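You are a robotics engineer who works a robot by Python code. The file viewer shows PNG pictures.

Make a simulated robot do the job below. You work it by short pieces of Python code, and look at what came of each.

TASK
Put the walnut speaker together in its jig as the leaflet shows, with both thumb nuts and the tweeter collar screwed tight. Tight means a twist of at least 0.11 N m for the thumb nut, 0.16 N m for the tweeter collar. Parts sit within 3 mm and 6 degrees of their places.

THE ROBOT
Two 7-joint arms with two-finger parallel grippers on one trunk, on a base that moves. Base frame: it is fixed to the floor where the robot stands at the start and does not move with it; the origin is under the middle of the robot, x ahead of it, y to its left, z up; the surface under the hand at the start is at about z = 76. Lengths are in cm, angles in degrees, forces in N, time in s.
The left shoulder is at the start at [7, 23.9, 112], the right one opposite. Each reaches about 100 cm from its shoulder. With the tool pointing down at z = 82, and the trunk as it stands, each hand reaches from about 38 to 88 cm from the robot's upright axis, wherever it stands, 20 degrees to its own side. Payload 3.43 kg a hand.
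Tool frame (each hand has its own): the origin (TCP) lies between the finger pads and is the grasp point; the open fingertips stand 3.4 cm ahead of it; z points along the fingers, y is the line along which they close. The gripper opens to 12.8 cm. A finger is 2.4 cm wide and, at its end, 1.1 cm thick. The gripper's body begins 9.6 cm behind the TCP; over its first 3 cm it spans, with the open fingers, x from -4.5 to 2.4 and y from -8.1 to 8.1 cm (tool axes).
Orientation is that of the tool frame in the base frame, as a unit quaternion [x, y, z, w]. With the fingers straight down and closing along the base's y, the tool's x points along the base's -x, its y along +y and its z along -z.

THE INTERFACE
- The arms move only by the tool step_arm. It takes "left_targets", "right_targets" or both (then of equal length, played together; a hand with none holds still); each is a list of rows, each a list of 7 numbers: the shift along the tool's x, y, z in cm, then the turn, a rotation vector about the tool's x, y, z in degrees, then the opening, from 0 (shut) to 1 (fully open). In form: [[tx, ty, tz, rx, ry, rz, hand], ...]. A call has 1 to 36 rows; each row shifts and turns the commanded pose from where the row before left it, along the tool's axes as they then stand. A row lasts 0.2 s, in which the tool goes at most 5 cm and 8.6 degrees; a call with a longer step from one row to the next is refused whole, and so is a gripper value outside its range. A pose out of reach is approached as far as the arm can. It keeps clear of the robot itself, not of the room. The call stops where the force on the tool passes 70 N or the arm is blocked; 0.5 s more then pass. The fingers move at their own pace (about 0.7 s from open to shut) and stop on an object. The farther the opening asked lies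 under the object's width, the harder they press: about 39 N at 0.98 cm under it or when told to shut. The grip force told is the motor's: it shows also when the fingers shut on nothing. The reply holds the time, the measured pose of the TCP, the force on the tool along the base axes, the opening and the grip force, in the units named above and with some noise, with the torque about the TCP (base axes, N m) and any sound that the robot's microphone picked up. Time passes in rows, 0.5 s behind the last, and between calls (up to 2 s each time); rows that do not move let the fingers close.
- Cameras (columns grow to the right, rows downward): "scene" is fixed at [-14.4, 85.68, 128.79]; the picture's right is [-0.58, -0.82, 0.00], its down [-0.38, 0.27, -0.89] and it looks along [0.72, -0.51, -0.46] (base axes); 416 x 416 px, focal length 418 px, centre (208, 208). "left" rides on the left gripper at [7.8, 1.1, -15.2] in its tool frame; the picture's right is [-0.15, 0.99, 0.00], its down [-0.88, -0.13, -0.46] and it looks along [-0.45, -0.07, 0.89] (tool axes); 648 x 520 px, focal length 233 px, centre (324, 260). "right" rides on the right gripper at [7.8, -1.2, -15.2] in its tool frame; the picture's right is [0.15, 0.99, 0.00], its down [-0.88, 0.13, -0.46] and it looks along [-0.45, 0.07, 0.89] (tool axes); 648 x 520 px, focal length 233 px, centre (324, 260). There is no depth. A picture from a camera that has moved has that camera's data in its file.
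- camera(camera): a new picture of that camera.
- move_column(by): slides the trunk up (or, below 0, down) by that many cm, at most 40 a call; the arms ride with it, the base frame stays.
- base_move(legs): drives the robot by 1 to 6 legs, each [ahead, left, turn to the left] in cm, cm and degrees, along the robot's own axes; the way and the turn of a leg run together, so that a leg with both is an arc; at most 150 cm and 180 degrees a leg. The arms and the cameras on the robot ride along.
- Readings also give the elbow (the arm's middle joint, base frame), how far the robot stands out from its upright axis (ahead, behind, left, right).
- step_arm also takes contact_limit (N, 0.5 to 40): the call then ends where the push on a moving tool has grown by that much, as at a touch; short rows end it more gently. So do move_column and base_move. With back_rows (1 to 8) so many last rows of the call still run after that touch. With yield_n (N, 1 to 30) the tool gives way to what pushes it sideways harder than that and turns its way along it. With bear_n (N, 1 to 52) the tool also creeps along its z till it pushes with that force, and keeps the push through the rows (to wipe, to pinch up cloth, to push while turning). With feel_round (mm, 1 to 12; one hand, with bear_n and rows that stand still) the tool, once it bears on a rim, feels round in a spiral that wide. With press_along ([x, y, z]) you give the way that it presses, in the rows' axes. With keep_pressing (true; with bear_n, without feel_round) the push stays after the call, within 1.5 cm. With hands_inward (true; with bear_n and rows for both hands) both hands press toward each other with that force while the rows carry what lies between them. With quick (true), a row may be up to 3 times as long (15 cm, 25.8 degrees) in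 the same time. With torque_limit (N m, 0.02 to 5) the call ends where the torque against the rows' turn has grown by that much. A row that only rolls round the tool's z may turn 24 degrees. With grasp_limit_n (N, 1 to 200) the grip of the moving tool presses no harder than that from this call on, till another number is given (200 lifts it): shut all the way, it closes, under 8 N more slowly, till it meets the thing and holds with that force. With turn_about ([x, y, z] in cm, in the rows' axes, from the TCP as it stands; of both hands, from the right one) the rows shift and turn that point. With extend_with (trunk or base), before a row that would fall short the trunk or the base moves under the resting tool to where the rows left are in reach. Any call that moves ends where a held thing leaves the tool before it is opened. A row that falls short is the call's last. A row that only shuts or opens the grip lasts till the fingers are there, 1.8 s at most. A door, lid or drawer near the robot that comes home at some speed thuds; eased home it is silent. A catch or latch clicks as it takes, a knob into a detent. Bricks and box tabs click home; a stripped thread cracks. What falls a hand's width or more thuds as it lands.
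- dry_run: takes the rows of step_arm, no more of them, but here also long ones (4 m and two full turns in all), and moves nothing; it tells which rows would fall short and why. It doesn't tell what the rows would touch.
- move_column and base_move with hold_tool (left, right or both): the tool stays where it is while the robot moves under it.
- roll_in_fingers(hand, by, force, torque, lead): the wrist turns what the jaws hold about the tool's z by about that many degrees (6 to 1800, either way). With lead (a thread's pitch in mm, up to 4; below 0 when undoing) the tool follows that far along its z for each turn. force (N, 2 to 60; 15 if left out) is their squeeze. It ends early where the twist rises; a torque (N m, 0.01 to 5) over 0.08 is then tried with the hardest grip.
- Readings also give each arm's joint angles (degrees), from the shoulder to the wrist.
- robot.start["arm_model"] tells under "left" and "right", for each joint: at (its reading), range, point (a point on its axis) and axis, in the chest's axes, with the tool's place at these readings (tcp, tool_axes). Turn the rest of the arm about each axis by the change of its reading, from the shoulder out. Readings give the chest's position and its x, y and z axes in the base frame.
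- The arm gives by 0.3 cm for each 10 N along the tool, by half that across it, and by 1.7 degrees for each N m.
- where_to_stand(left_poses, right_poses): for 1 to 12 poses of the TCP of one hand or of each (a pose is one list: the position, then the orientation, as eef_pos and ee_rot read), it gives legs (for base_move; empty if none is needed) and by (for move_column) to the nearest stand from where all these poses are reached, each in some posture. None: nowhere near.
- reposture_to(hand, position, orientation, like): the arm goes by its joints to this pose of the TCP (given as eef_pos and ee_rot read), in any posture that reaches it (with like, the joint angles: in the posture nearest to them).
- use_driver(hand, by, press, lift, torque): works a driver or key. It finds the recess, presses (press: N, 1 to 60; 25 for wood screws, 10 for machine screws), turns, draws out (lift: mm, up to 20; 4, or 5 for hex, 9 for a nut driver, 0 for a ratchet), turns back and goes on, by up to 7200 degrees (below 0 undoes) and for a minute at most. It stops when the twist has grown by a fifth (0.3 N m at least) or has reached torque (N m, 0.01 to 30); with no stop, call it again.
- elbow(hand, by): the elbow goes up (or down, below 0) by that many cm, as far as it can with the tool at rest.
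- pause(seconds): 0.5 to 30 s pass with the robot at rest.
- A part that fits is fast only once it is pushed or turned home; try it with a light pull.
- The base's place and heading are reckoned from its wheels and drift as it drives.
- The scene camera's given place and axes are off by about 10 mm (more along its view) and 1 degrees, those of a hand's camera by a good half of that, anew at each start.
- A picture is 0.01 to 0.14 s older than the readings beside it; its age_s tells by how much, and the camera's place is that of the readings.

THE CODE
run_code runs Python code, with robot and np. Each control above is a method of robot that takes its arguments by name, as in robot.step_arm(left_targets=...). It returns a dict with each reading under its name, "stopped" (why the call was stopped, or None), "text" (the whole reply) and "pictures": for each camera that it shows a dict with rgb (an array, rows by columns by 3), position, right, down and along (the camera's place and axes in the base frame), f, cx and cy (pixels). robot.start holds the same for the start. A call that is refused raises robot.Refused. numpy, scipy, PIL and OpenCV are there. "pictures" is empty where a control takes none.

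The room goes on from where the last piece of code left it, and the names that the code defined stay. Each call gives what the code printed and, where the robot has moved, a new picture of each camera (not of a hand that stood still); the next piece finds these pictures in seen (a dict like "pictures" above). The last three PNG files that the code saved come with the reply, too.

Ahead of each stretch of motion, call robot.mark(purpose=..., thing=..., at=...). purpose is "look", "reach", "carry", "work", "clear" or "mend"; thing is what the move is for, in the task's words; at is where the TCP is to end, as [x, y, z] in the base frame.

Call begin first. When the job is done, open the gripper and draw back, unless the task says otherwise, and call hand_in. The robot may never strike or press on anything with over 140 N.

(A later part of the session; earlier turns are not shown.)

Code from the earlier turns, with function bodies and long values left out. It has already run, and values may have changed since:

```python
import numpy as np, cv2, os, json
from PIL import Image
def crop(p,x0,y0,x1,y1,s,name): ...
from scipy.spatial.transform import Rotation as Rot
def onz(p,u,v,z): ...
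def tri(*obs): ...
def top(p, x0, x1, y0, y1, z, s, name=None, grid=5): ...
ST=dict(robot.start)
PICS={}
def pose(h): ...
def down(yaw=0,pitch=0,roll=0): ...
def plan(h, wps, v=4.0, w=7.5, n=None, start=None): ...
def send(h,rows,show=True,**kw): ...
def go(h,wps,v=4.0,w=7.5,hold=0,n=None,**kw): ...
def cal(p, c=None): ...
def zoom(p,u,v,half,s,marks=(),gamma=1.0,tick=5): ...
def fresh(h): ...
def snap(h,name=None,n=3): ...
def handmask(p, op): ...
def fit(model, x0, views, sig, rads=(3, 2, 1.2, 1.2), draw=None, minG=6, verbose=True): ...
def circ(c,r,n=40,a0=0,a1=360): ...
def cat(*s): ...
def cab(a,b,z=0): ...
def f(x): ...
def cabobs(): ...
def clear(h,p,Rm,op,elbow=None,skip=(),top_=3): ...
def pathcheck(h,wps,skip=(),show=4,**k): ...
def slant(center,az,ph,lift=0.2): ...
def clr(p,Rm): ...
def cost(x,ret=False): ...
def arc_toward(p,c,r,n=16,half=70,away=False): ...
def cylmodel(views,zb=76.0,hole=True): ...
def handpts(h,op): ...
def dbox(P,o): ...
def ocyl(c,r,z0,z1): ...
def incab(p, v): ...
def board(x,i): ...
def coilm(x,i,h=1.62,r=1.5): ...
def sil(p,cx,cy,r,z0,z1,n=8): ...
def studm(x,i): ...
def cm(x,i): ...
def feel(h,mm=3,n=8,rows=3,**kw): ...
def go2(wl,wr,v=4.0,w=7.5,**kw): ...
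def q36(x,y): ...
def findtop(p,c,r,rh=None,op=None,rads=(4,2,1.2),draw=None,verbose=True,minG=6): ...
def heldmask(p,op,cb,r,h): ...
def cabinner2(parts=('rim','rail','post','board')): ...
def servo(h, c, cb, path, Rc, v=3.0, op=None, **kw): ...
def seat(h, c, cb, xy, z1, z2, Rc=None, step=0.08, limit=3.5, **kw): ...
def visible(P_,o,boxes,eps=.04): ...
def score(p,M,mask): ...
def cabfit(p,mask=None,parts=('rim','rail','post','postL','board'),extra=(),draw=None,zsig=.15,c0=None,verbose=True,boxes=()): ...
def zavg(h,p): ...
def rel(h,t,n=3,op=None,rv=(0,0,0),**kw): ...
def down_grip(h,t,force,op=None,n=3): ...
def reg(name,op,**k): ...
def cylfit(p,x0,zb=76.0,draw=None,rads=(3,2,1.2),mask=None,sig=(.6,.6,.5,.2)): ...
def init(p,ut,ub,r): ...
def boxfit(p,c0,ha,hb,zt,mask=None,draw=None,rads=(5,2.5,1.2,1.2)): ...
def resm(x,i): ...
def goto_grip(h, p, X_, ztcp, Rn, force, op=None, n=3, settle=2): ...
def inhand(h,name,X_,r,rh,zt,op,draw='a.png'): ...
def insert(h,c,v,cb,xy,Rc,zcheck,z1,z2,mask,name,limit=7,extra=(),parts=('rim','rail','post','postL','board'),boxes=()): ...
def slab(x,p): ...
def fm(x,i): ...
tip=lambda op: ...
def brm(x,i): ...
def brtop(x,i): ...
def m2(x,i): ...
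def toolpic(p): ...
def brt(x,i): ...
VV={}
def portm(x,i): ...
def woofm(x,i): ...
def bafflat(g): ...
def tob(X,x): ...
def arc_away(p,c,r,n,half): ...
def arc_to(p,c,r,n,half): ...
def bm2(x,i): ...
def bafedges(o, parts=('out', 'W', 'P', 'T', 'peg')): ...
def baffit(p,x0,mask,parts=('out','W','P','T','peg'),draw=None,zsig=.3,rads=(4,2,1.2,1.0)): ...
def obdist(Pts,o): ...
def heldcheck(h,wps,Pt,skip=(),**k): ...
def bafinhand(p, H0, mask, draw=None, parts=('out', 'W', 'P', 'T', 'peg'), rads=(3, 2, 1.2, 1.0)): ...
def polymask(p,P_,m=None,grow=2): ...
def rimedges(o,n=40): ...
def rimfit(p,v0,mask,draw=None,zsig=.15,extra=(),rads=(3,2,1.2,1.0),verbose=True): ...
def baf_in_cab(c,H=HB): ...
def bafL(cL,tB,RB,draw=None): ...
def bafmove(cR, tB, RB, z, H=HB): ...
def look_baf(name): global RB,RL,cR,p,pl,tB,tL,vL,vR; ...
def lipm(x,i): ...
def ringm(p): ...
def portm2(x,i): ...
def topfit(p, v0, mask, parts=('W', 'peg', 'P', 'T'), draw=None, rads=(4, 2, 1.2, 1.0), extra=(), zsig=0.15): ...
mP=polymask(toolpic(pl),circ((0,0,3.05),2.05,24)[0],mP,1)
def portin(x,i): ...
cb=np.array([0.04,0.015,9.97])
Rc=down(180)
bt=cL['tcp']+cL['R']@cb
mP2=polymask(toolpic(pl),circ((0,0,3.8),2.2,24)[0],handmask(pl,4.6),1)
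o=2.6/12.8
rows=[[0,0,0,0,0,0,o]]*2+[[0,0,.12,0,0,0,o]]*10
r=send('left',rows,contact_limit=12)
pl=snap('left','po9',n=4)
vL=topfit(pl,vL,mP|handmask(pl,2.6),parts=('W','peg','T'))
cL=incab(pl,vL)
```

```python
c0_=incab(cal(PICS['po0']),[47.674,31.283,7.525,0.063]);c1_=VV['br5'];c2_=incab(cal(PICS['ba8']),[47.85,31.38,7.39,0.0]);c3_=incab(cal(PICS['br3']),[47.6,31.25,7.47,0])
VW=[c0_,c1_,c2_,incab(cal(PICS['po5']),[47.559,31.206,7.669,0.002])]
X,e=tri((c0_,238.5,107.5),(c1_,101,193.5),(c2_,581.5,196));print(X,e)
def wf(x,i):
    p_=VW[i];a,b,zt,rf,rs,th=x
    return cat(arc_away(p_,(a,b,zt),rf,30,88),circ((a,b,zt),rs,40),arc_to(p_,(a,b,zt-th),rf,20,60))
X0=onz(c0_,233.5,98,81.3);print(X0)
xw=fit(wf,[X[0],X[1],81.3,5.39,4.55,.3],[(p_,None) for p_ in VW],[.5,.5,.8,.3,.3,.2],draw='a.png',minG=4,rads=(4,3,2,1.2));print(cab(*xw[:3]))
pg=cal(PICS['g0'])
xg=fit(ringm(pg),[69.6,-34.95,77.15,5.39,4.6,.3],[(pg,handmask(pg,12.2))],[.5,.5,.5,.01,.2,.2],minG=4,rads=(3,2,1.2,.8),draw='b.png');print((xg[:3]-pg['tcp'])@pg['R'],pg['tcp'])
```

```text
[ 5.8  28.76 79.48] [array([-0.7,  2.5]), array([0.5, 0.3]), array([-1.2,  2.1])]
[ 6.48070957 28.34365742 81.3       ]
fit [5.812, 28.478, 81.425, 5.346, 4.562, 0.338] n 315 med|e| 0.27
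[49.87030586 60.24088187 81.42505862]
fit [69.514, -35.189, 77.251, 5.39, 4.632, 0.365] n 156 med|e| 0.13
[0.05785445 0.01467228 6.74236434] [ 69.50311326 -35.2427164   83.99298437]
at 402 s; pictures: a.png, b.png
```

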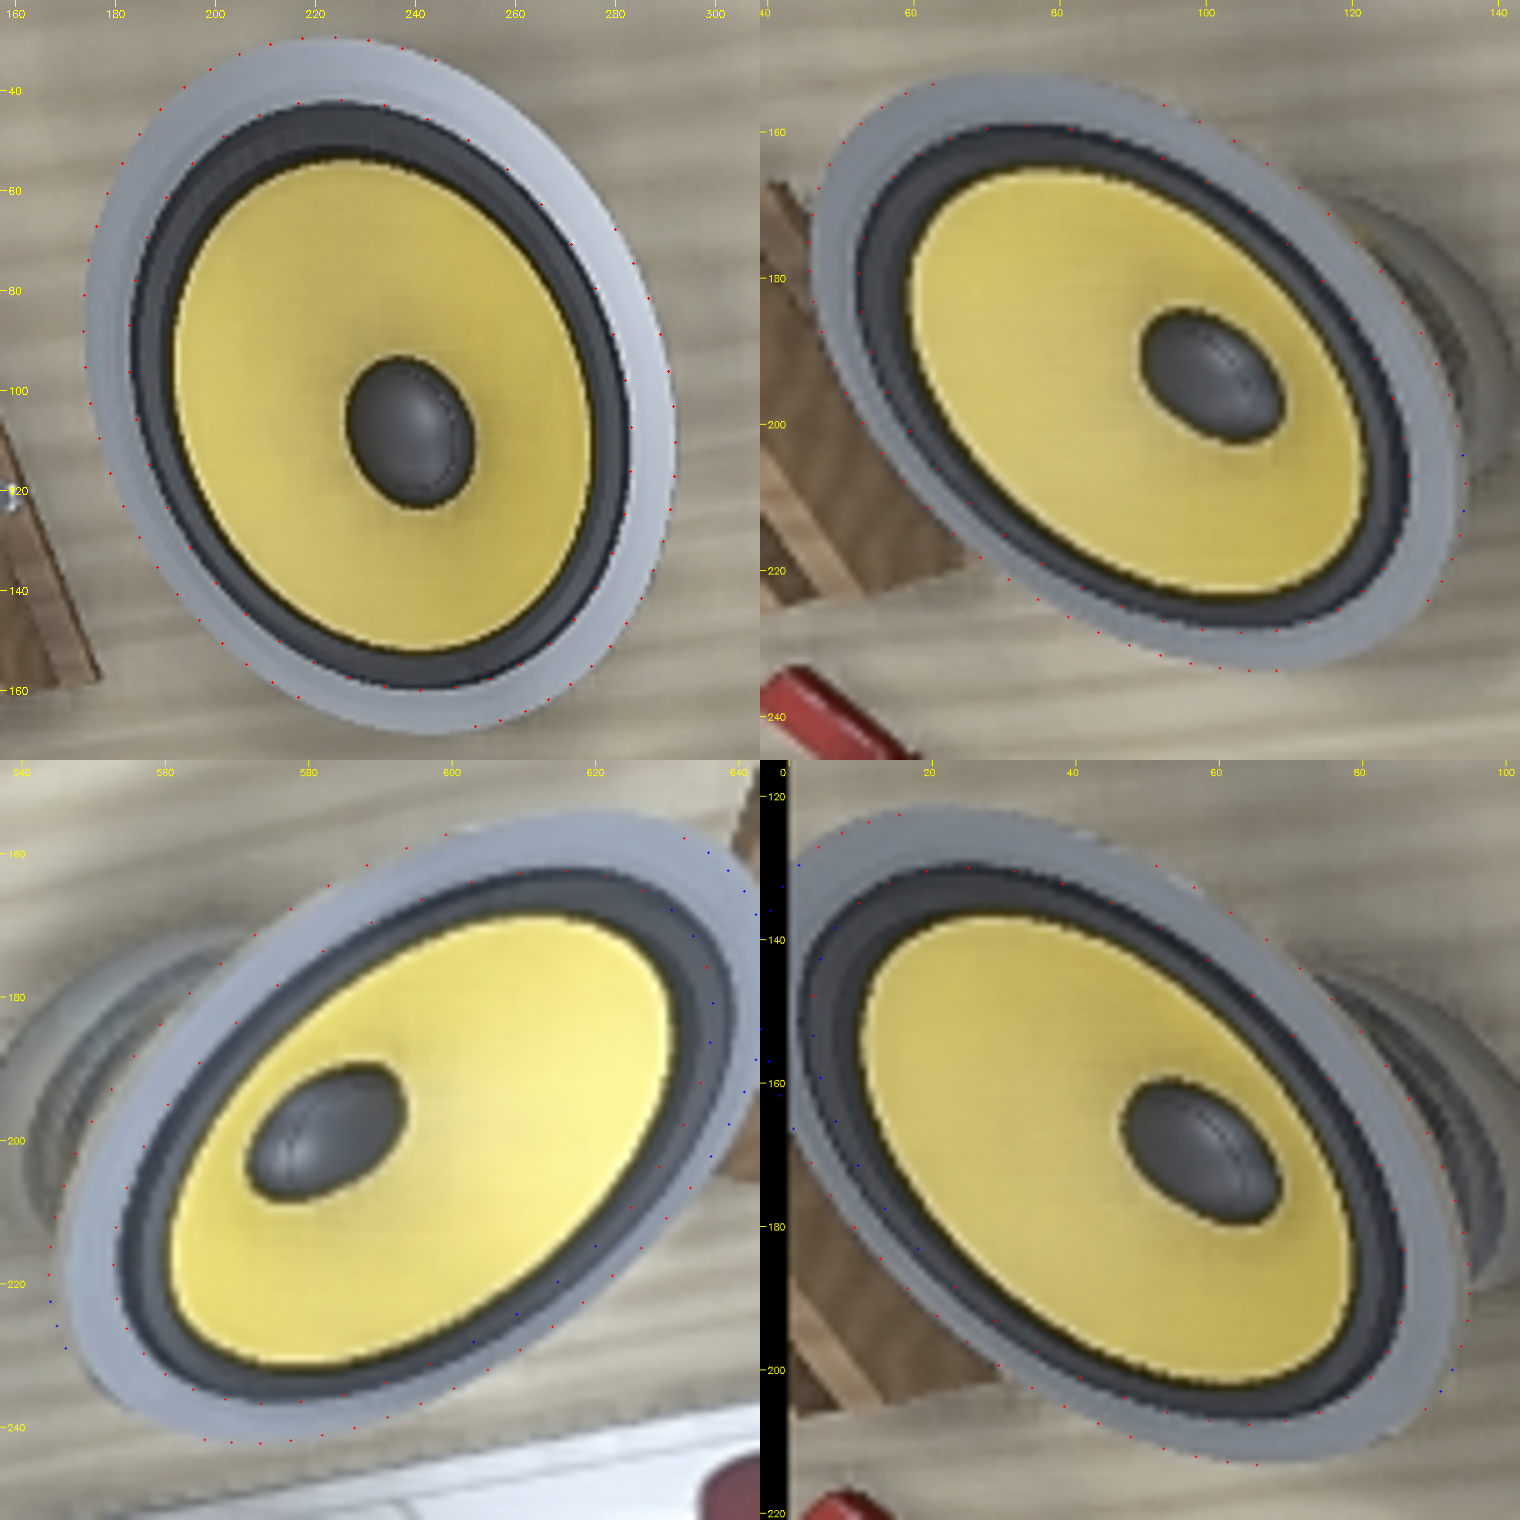

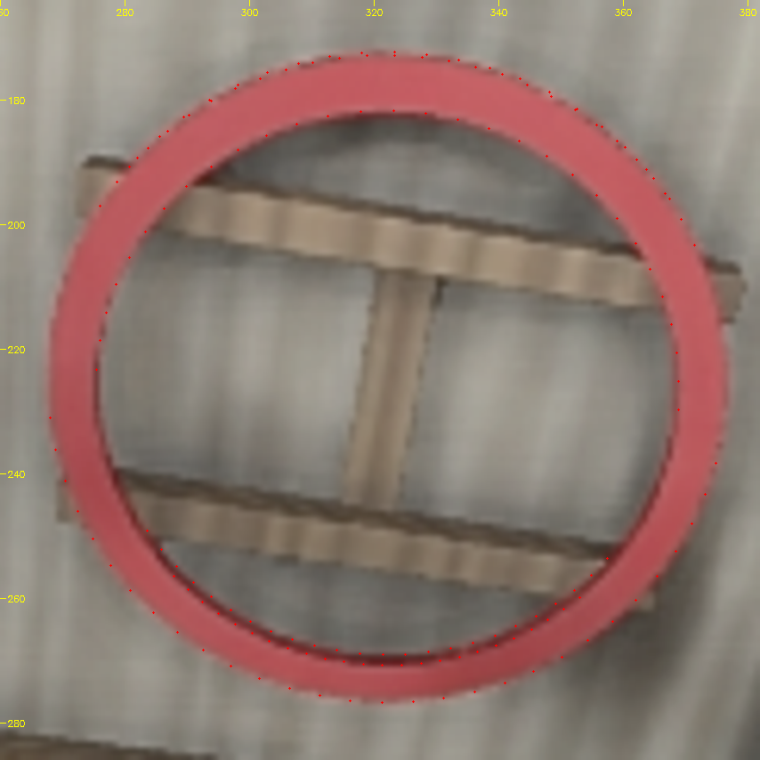

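```python
robot.mark(purpose='clear',thing='port tube',at=[49.9,60.2,88.0])
p0,R0=fresh('left')
w=[(p0+[0,0.3,3.2],R0,None),([47,40,94.5],down(187.5),7),([49.6,57,91.5],down(187.5),12.0),([49.87,60.24,87.5],down(187.5),12.2)]
pathcheck('left',w,skip=('port',))
r=go('left',w,v=4)
pl=snap('left','w0',n=4)
robot.mark(purpose='reach',thing='gasket',at=[69.5,-35.2,80.3])
p=snap('right','g1',n=4)
xg=fit(ringm(p),[69.5,-35.1,77.2,5.39,4.63,.3],[(p,handmask(p,12.2))],[.5,.5,.5,.001,.01,.01],minG=4,rads=(3,2,1.2,.8));t=(xg[:3]-p['tcp'])@p['R'];print(t)
tg=np.array([xg[0],xg[1],xg[2]+3.2]);rows,_,_=plan('right',[(tg,down(-82.4),11.6)],v=1.3,n=5,start=(p['tcp'],p['R']))
r=send('right',rows)
p=snap('right','g2',n=4)
xg=fit(ringm(p),xg,[(p,handmask(p,11.6))],[.5,.5,.5,.001,.01,.01],minG=4,rads=(3,2,1.2,.8),draw='a.png');t=(xg[:3]-p['tcp'])@p['R'];print(t,p['R'][:,2])
crop(p,225,165,425,305,6,'b.png')
```

```text
13 rows; ik 0 [  96.   53. -100.   89.  -86.   85.   21.] every row is in reach
    ((2.2, 'fing', 'woofer'), 12, [50.0, 60.0, 88.0])
    ((2.5, 'fing', 'cN'), 0, [45.0, 25.0, 92.0])
    ((3.2, 'fing', 'woofer'), 11, [50.0, 60.0, 89.0])
    ((3.6, 'fing', 'cL'), 7, [48.0, 48.0, 94.0])
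t 404.9 stopped: None
  left [49.92, 60.35, 87.54] yaw -172.2 z [ 0.006  0.    -1.   ] F [0.5, 0.2, 1.0] T [0.0, -0.01, -0.02] open 12.05 grip 0.1 q [102.2, 53.2, -109.1, 90.4, -82.8, 80.3, 21.0]
fit [69.684, -35.18, 77.336, 5.39, 4.629, 0.339] n 153 med|e| 0.16
[ 0.03744055 -0.00717097  6.76265078]
t 406.5 stopped: None
  right [69.48, -35.13, 80.33] yaw -82.3 z [-0.003 -0.    -1.   ] F [-1.1, 1.0, 0.6] T [-0.02, -0.01, -0.02] open 11.6 grip 0.0 q [73.2, 83.9, -83.1, 107.1, -94.8, 81.2, -52.0]
fit [69.414, -35.265, 77.182, 5.39, 4.627, 0.338] n 155 med|e| 0.15
[-0.04450272 -0.08520042  3.15865686] [-0.00202092 -0.00114726 -0.9999973 ]
at 406 s; pictures: scene, right, left, a.png, b.png
```

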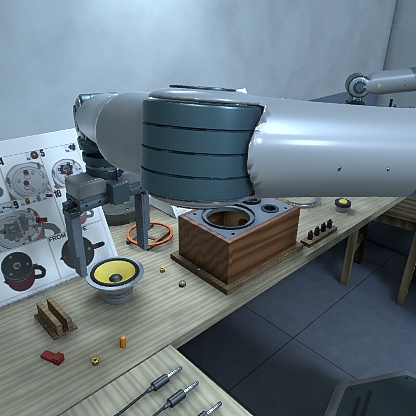

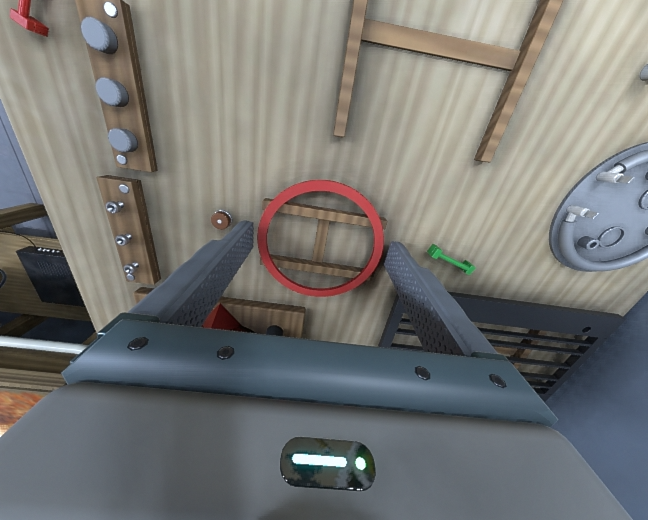

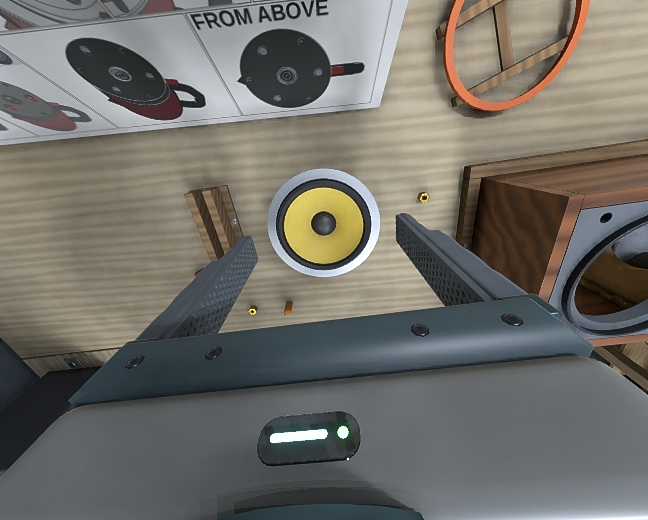

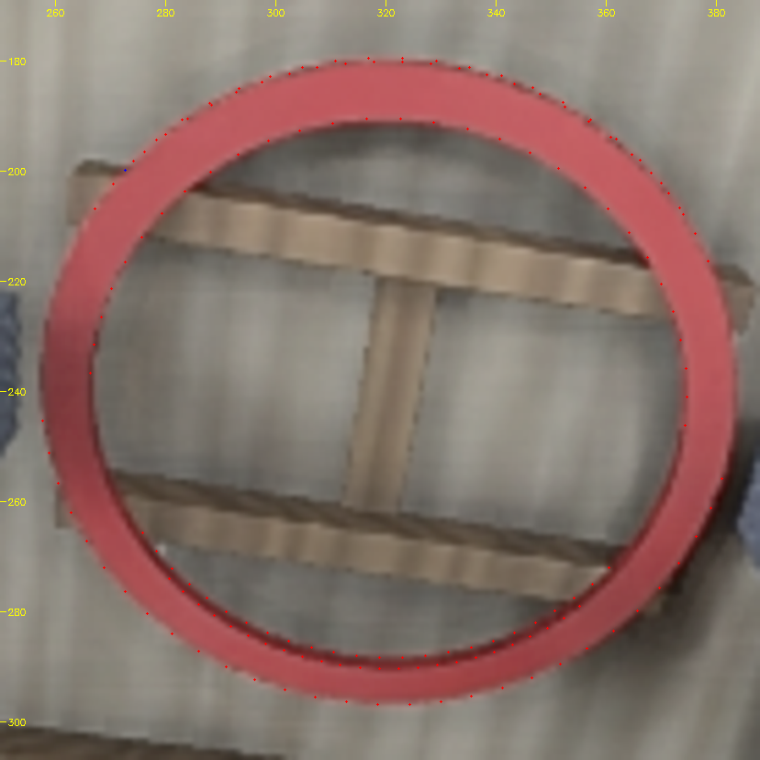

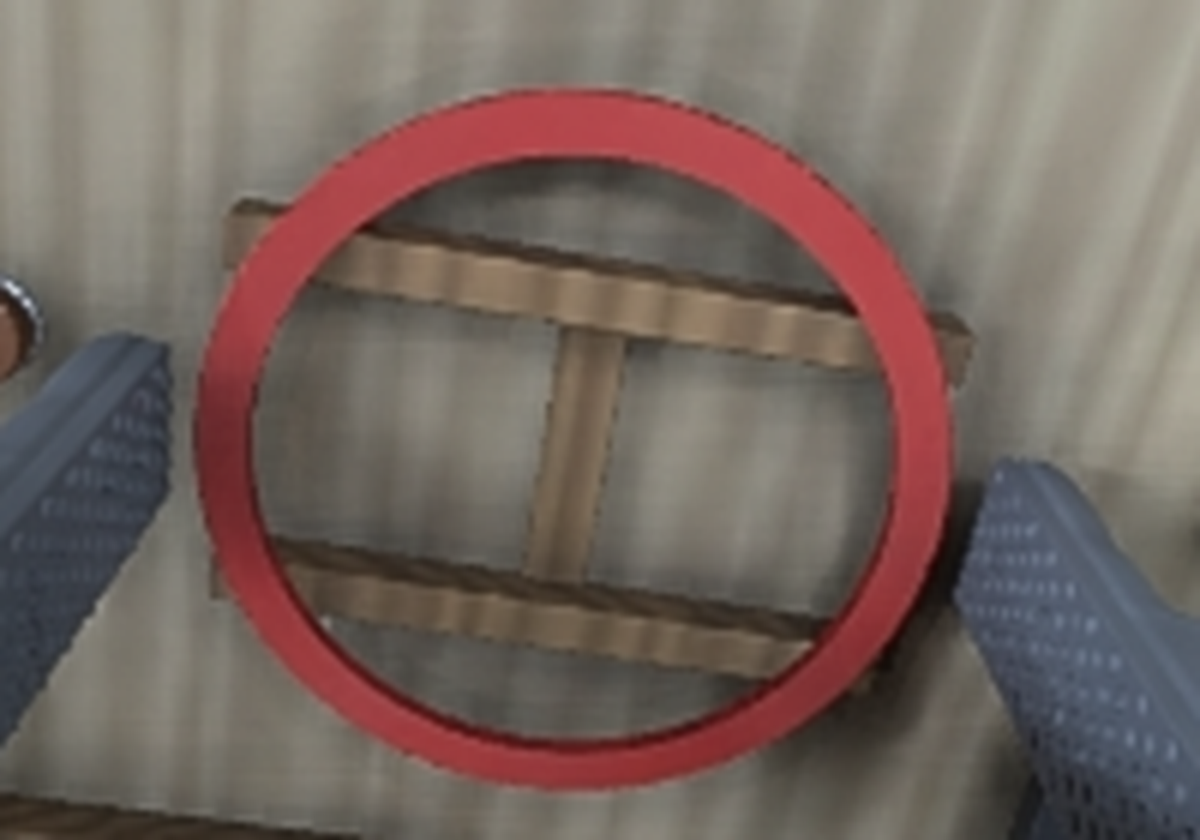

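```python
o=11.6/12.8
r=send('right',[[-0.04,-0.08,0.1,0,0,0,o],[0,0,0,0,0,0,o],[0,0,0,0,0,0,0]],grasp_limit_n=8)
def ringin(p,x0,op,ro=5.39,ri=4.63,th=.33,draw=None):
    tp=toolpic(p);o=tp['position']
    # ring in the tool frame (z down): top at zt, bottom at zt+th
    def m(x,i):
        Rm=Rot.from_rotvec(np.radians([x[3],x[4],0])).as_matrix();q={'position':o}
        S_=cat(arc_away(q,(0,0,0),ro,30,88),arc_to(q,(0,0,th),ro,24,60),arc_to(q,(0,0,0),ri,30,88),arc_away(q,(0,0,th),ri,24,60))
        return S_[0]@Rm.T+x[:3],S_[1]@Rm.T
    return fit(m,x0,[(tp,handmask(p,op))],[.3,.3,.3,2,2],minG=4,rads=(3,2,1.2,.8),draw=draw)
p=snap('right','g3',n=4);xi0=ringin(p,[0,0,3.08,0,0],10.7)
if ST['right_opening' if 'right_opening' in ST else [k for k in ST if k.startswith('right') and 'open' in k][0]]>10.3:
    robot.mark(purpose='carry',thing='gasket',at=cab(0,4,91).round(1).tolist())
    p0,R0=pose('right');r=go('right',[(p0+[0,0.3,3.0],R0,None)],v=1.2)
    p=snap('right','g4',n=4);xi=ringin(p,xi0,10.7,draw='a.png')
```

```text
t 407.9 stopped: None
  right [69.48, -35.11, 80.25] yaw -82.5 z [-0.003 -0.003 -1.   ] F [0.4, 0.0, 0.9] T [-0.01, -0.02, 0.03] open 10.74 grip 10.2 q [73.0, 84.0, -83.1, 107.1, -94.7, 81.0, -52.0]
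fit [0.017, 0.005, 3.0, -0.207, 0.582] n 100 med|e| 0.09
t 409.1 stopped: None
  right [69.32, -34.95, 83.21] yaw -82.5 z [-0.005 -0.003 -1.   ] F [-0.1, -0.7, -0.7] T [-0.01, 0.02, 0.01] open 10.72 grip 10.1 q [75.0, 84.5, -80.8, 108.2, -93.2, 85.2, -51.7]
fit [0.005, 0.004, 3.073, -0.14, -0.159] n 102 med|e| 0.11
at 409 s; pictures: scene, right, a.png
```

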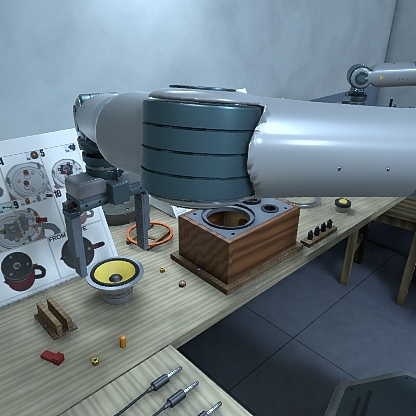

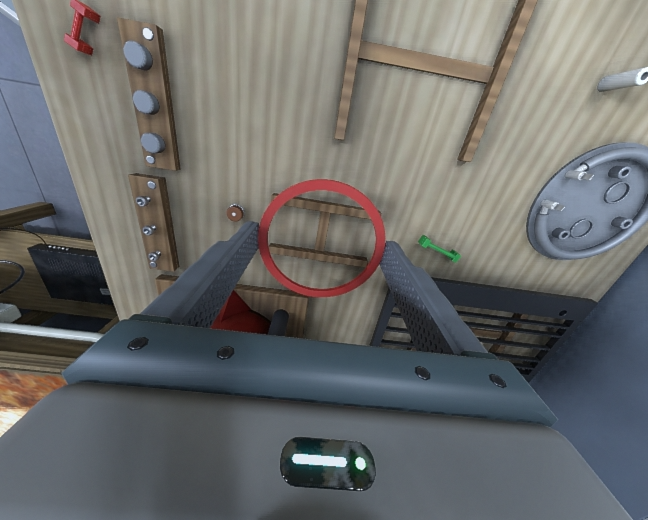

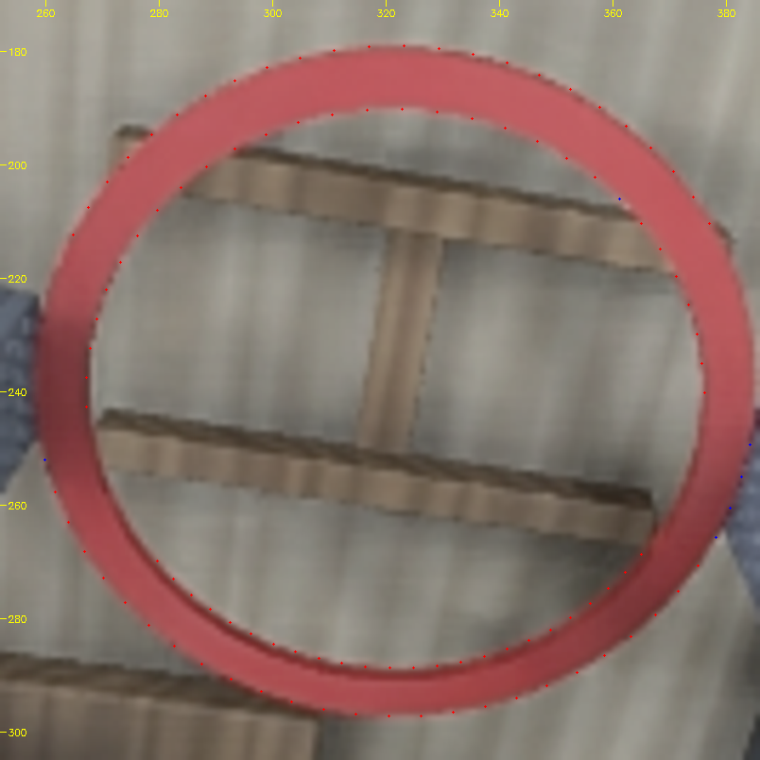

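```python
Rn=down(-82.55)
w=[([66,-26,90],Rn,None),([56,0,94.5],Rn,None),(cab(0.3,-3,94.6),Rn,None),(cab(0,4,92.4),Rn,None)]
pathcheck('right',w)
r=go('right',w,v=4)
p=snap('right','g5',n=4);xi=ringin(p,xi,10.7)
tpz=toolpic(p);RINGM=np.zeros((520,648),np.uint8)
def ringmask(p,c,ro,ri,th,op,grow=1):
    tp=toolpic(p);m=polymask(tp,np.vstack([circ((c[0],c[1],c[2]+z),ro,48)[0] for z in(0,th)]),None,grow)
    a=polymask(tp,circ((c[0],c[1],c[2]),ri,48)[0],None,0)&polymask(tp,circ((c[0],c[1],c[2]+th),ri,48)[0],None,0)
    a=cv2.erode(a.astype(np.uint8),np.ones((2*grow+1,2*grow+1),np.uint8))>0
    return (m&~a)|handmask(p,op)
mG=ringmask(p,xi[:3],5.39,4.63,.33,10.7)
vR=topfit(p,[47.85,31.3,7.42,0],mG,parts=('W','peg','T'),draw='a.png');cR=incab(p,vR);cb=np.array([xi[0],xi[1],xi[2]+.32]);print((cR['tcp']+cR['R']@cb).round(3),cR['R'][:,2].round(4))
Image.fromarray(zoom(p,322,235,80,7,tick=10)).save('b.png')
pl=snap('left','g5L',n=3);crop(pl,450,120,648,340,5,'c.png')
```

```text
21 rows; ik 0 [104.  -7. -99.  84. -75.  81.  13.] every row is in reach
    ((4.4, 'fing', 'cR'), 15, [50.0, 20.0, 95.0])
    ((4.7, 'fing', 'cR'), 16, [49.0, 24.0, 95.0])
    ((5.3, 'fing', 'cR'), 14, [51.0, 16.0, 95.0])
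    ((5.7, 'fing', 'cL'), 20, [47.0, 35.0, 92.0])
t 414.5 stopped: None
  right [46.87, 35.21, 92.25] yaw -82.3 z [ 0.007 -0.001 -1.   ] F [0.1, -0.8, 0.5] T [0.0, 0.0, 0.0] open 10.72 grip 10.6 q [90.6, -6.3, -83.5, 85.7, -90.6, 96.6, 16.5]
fit [-0.018, 0.011, 3.064, -0.189, 0.341] n 94 med|e| 0.19
fit [47.844, 31.044, 7.469, -0.177] n 153 med|e| 0.20
[-0.445  4.143 88.97 ] [ 9.7e-03  1.0e-04 -1.0e+00]
at 415 s; pictures: scene, right, a.png, b.png, c.png
```

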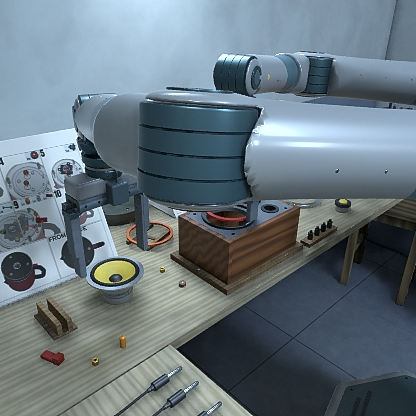

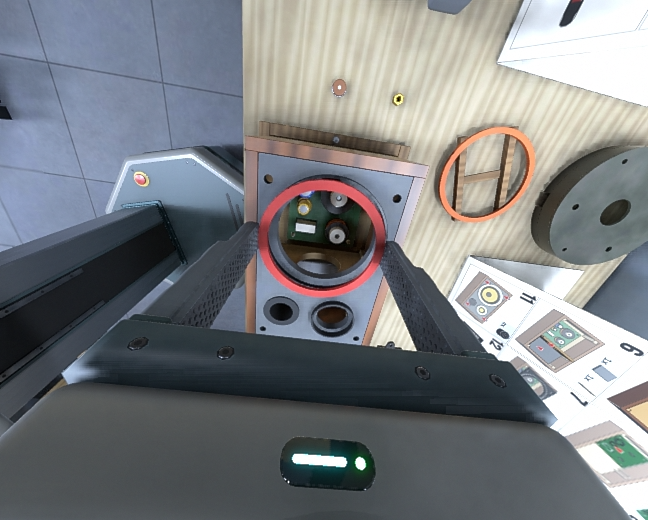

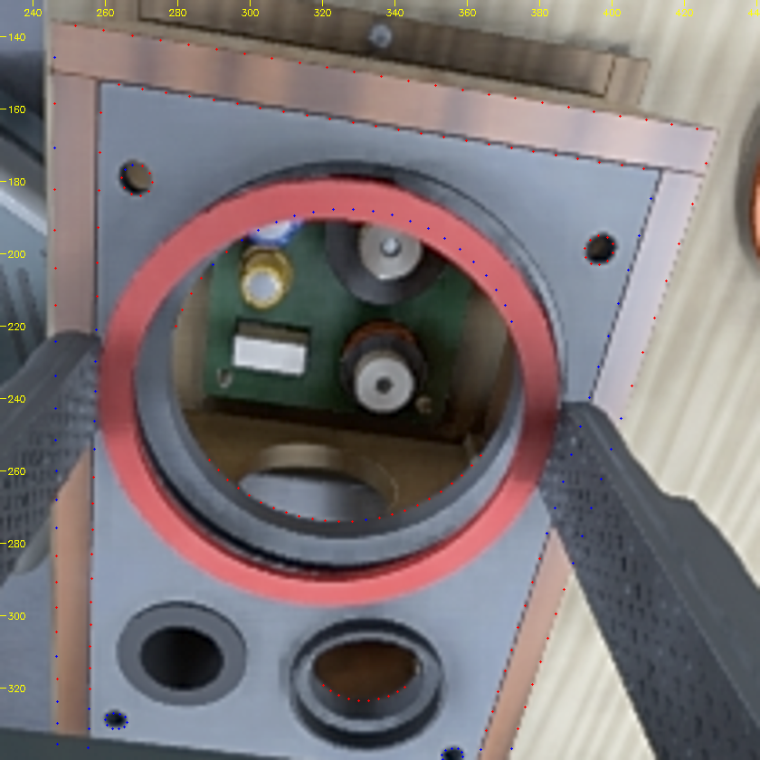

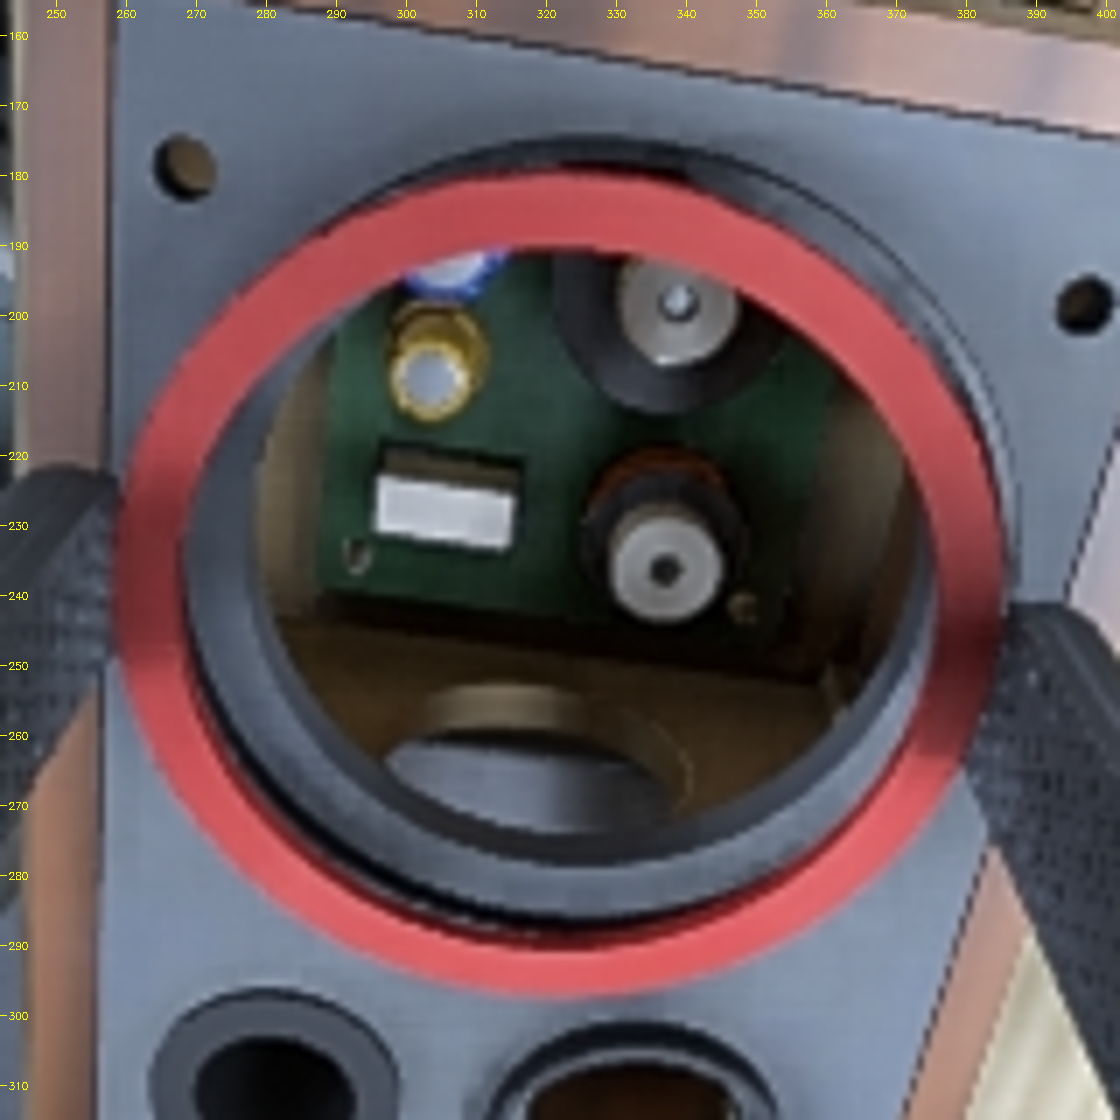

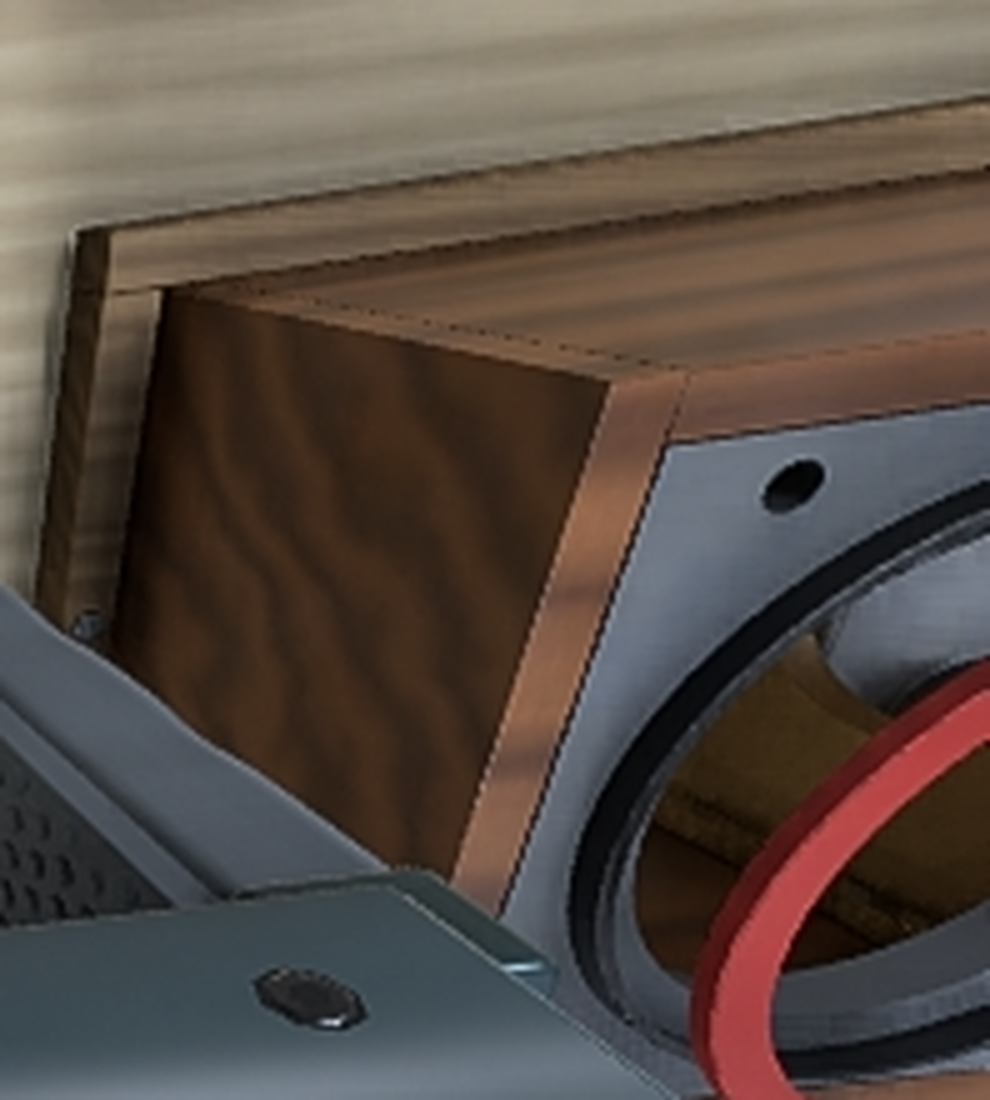

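```python
Rc=down(-90)
servo('right',cR,cb,[(0,4,87.9)],Rc,v=1.0)
def lookG(name,draw='a.png'):
    global p,vR,cR
    p=snap('right',name,n=4);q=incab(p,vR)
    ex=[arc_to(q,(0,4,86.87),5.64,40,55),arc_away(q,(0,4,87.46),5.64,40,85),arc_away(q,(0,4,86.87),4.61,30,60),arc_away(q,(0,4,86.87),5.45,30,40)]
    vR=topfit(p,vR,mG,parts=('W','peg','T'),extra=ex,draw=draw,rads=(3,1.5,1.0,.8));cR=incab(p,vR);print((cR['tcp']+cR['R']@cb).round(3),cR['R'][:,2].round(4))
lookG('g6')
top(cR,-7,7,-3,11,87.75,70,'b.png',grid=1)
```

```text
t 415.6 stopped: None
  right [47.25, 35.18, 91.17] yaw -82.5 z [-0.004 -0.005 -1.   ] F [0.4, -1.0, 0.0] T [-0.02, -0.02, 0.01] open 10.72 grip 10.0 q [89.6, -5.8, -84.0, 85.1, -90.8, 96.1, 15.5]
fit [47.882, 31.085, 7.465, 0.015] n 189 med|e| 0.17
[-1.0000e-02  3.9200e+00  8.7866e+01] [-0.0058 -0.0034 -1.    ]
at 416 s; pictures: scene, right, a.png, b.png
```

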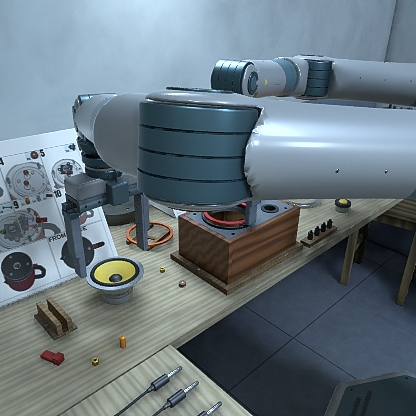

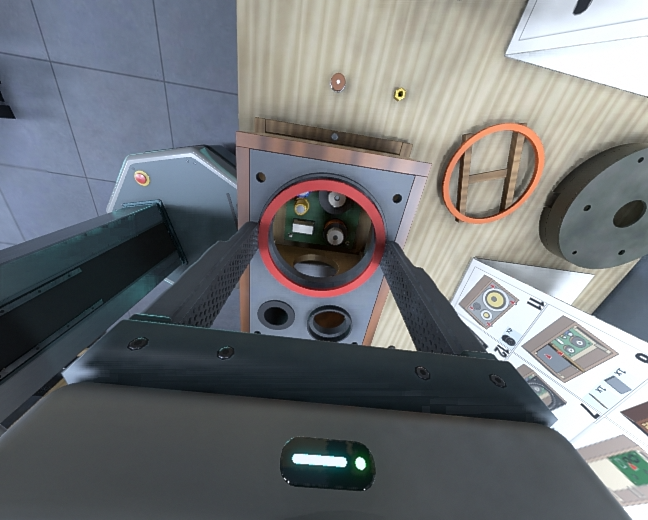

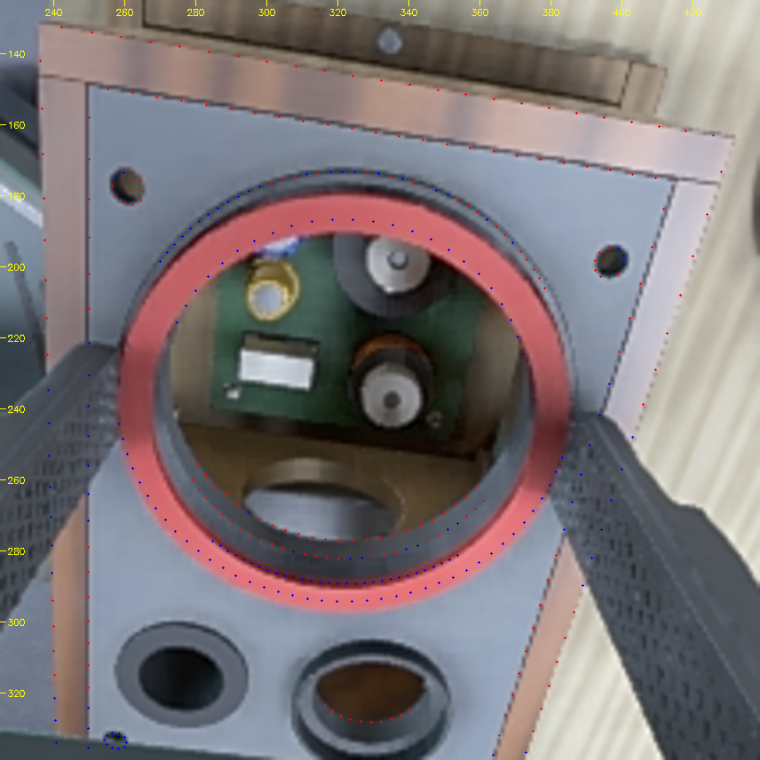

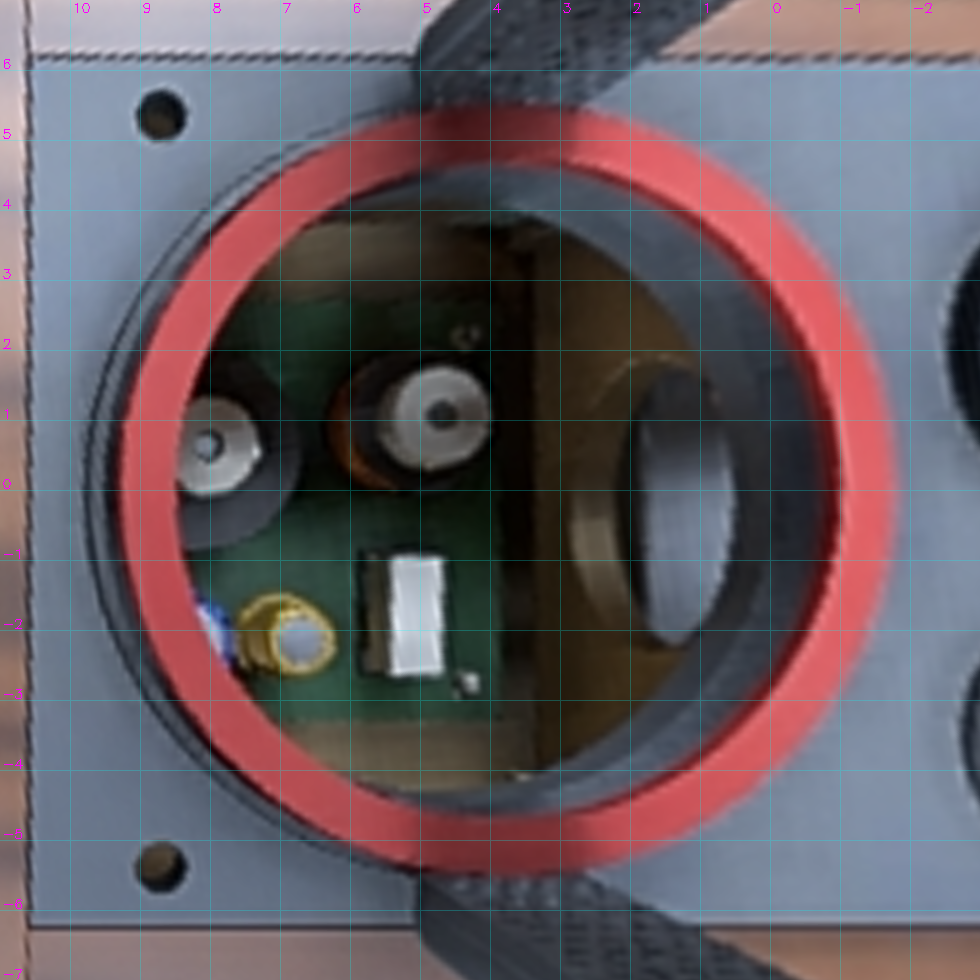

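```python
r=seat('right',cR,cb,(0,4.0),87.75,87.15,Rc=Rc,step=.06,limit=2)
lookG('g7');xi=ringin(p,xi,10.7)
top(cR,-7,7,-3,11,87.5,70,'b.png',grid=1)
```

```text
t 417.3 stopped: stopped in row 6 (right hand): the force on the tool changed by as much as was asked; the commanded pose now lies on the row's line, as far along as the tool got
  right [47.22, 35.35, 90.98] yaw -82.3 z [-0.002  0.001 -1.   ] F [0.1, -0.3, -0.9] T [-0.02, -0.01, 0.01] open 10.72 grip 9.9 q [89.5, -5.9, -84.1, 85.2, -91.3, 95.7, 15.5]
fit [47.84, 31.078, 7.418, -0.067] n 185 med|e| 0.17
[2.800e-02 4.101e+00 8.765e+01] [-1.4e-03  9.0e-04 -1.0e+00]
fit [-0.02, 0.013, 3.054, -0.59, 0.356] n 98 med|e| 0.29
at 417 s; pictures: scene, a.png, b.png
```

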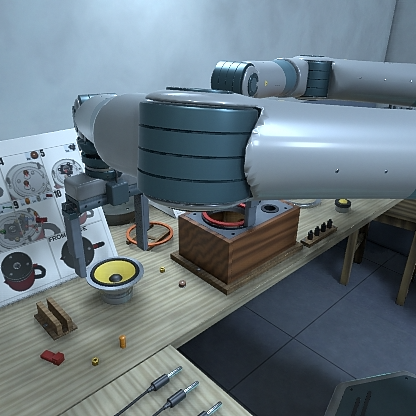

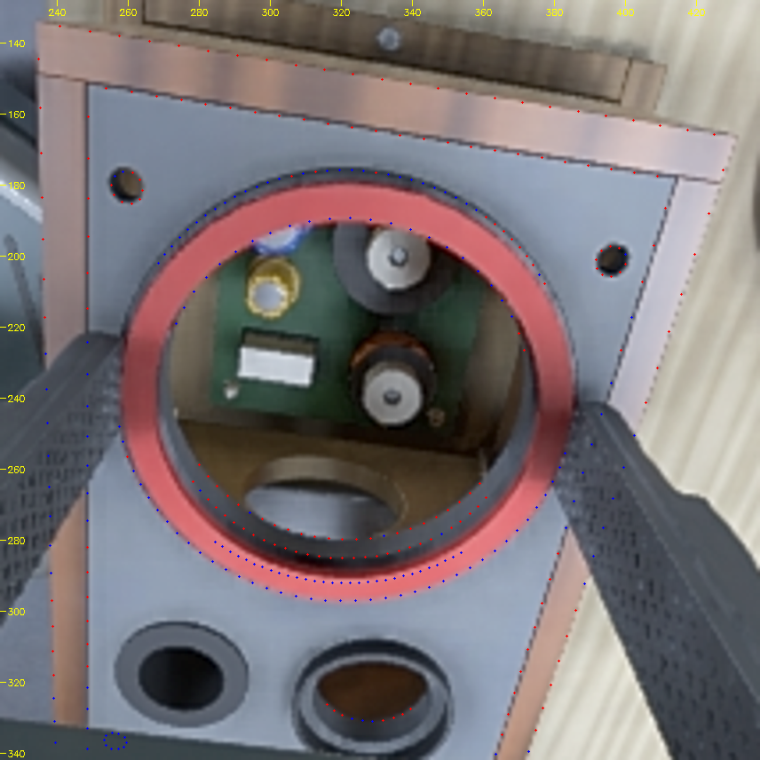

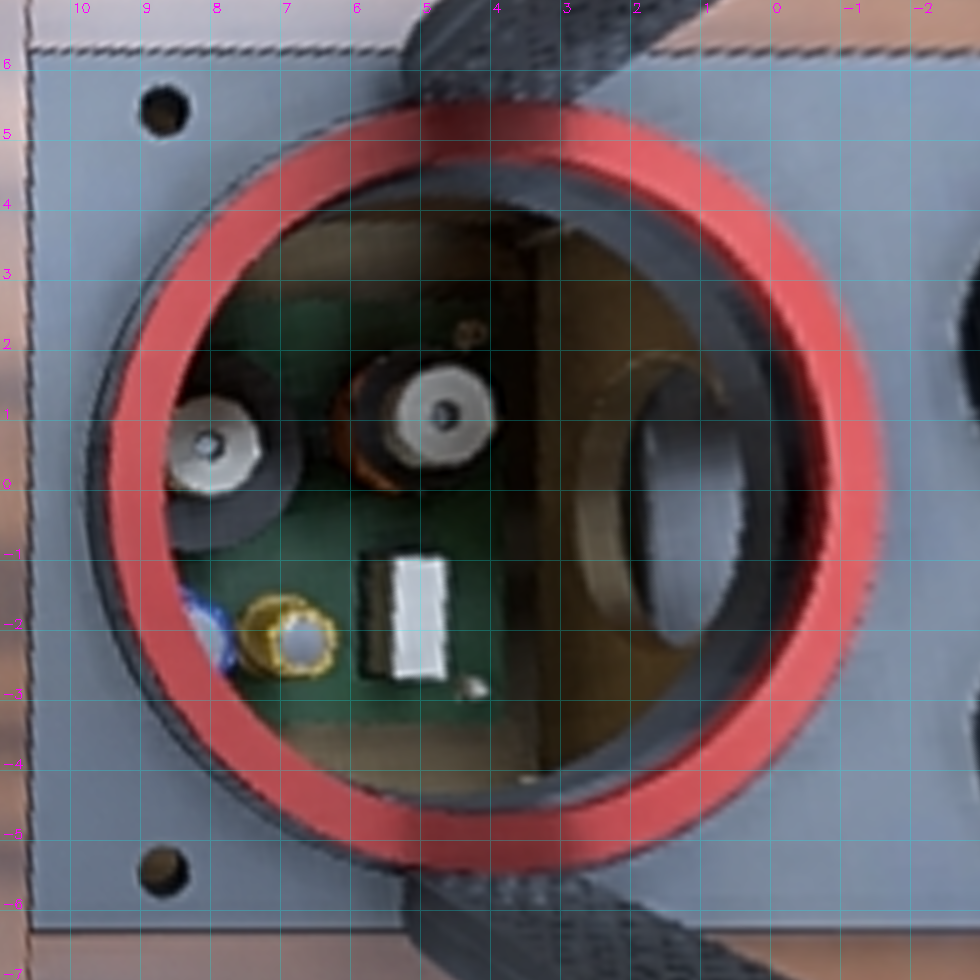

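```python
d_=cR['R'].T@np.array([-0.02,-0.09,0.0])
r=send('right',[[*map(float,d_),0,0,0,0.0],[0,0,0,0,0,0,0.0]])
lookG('g8')
top(cR,-7,7,-3,11,87.5,70,'b.png',grid=1)
```

```text
t 417.9 stopped: None
  right [47.24, 35.25, 91.01] yaw -82.3 z [-0.003  0.003 -1.   ] F [0.3, 0.2, 0.4] T [0.01, 0.0, -0.02] open 10.72 grip 10.3 q [89.5, -5.7, -84.1, 85.6, -91.3, 95.7, 15.7]
fit [47.906, 31.17, 7.402, -0.046] n 189 med|e| 0.18
[-1.4000e-02  3.9700e+00  8.7651e+01] [-2.0e-04  3.3e-03 -1.0e+00]
at 418 s; pictures: scene, a.png, b.png
```

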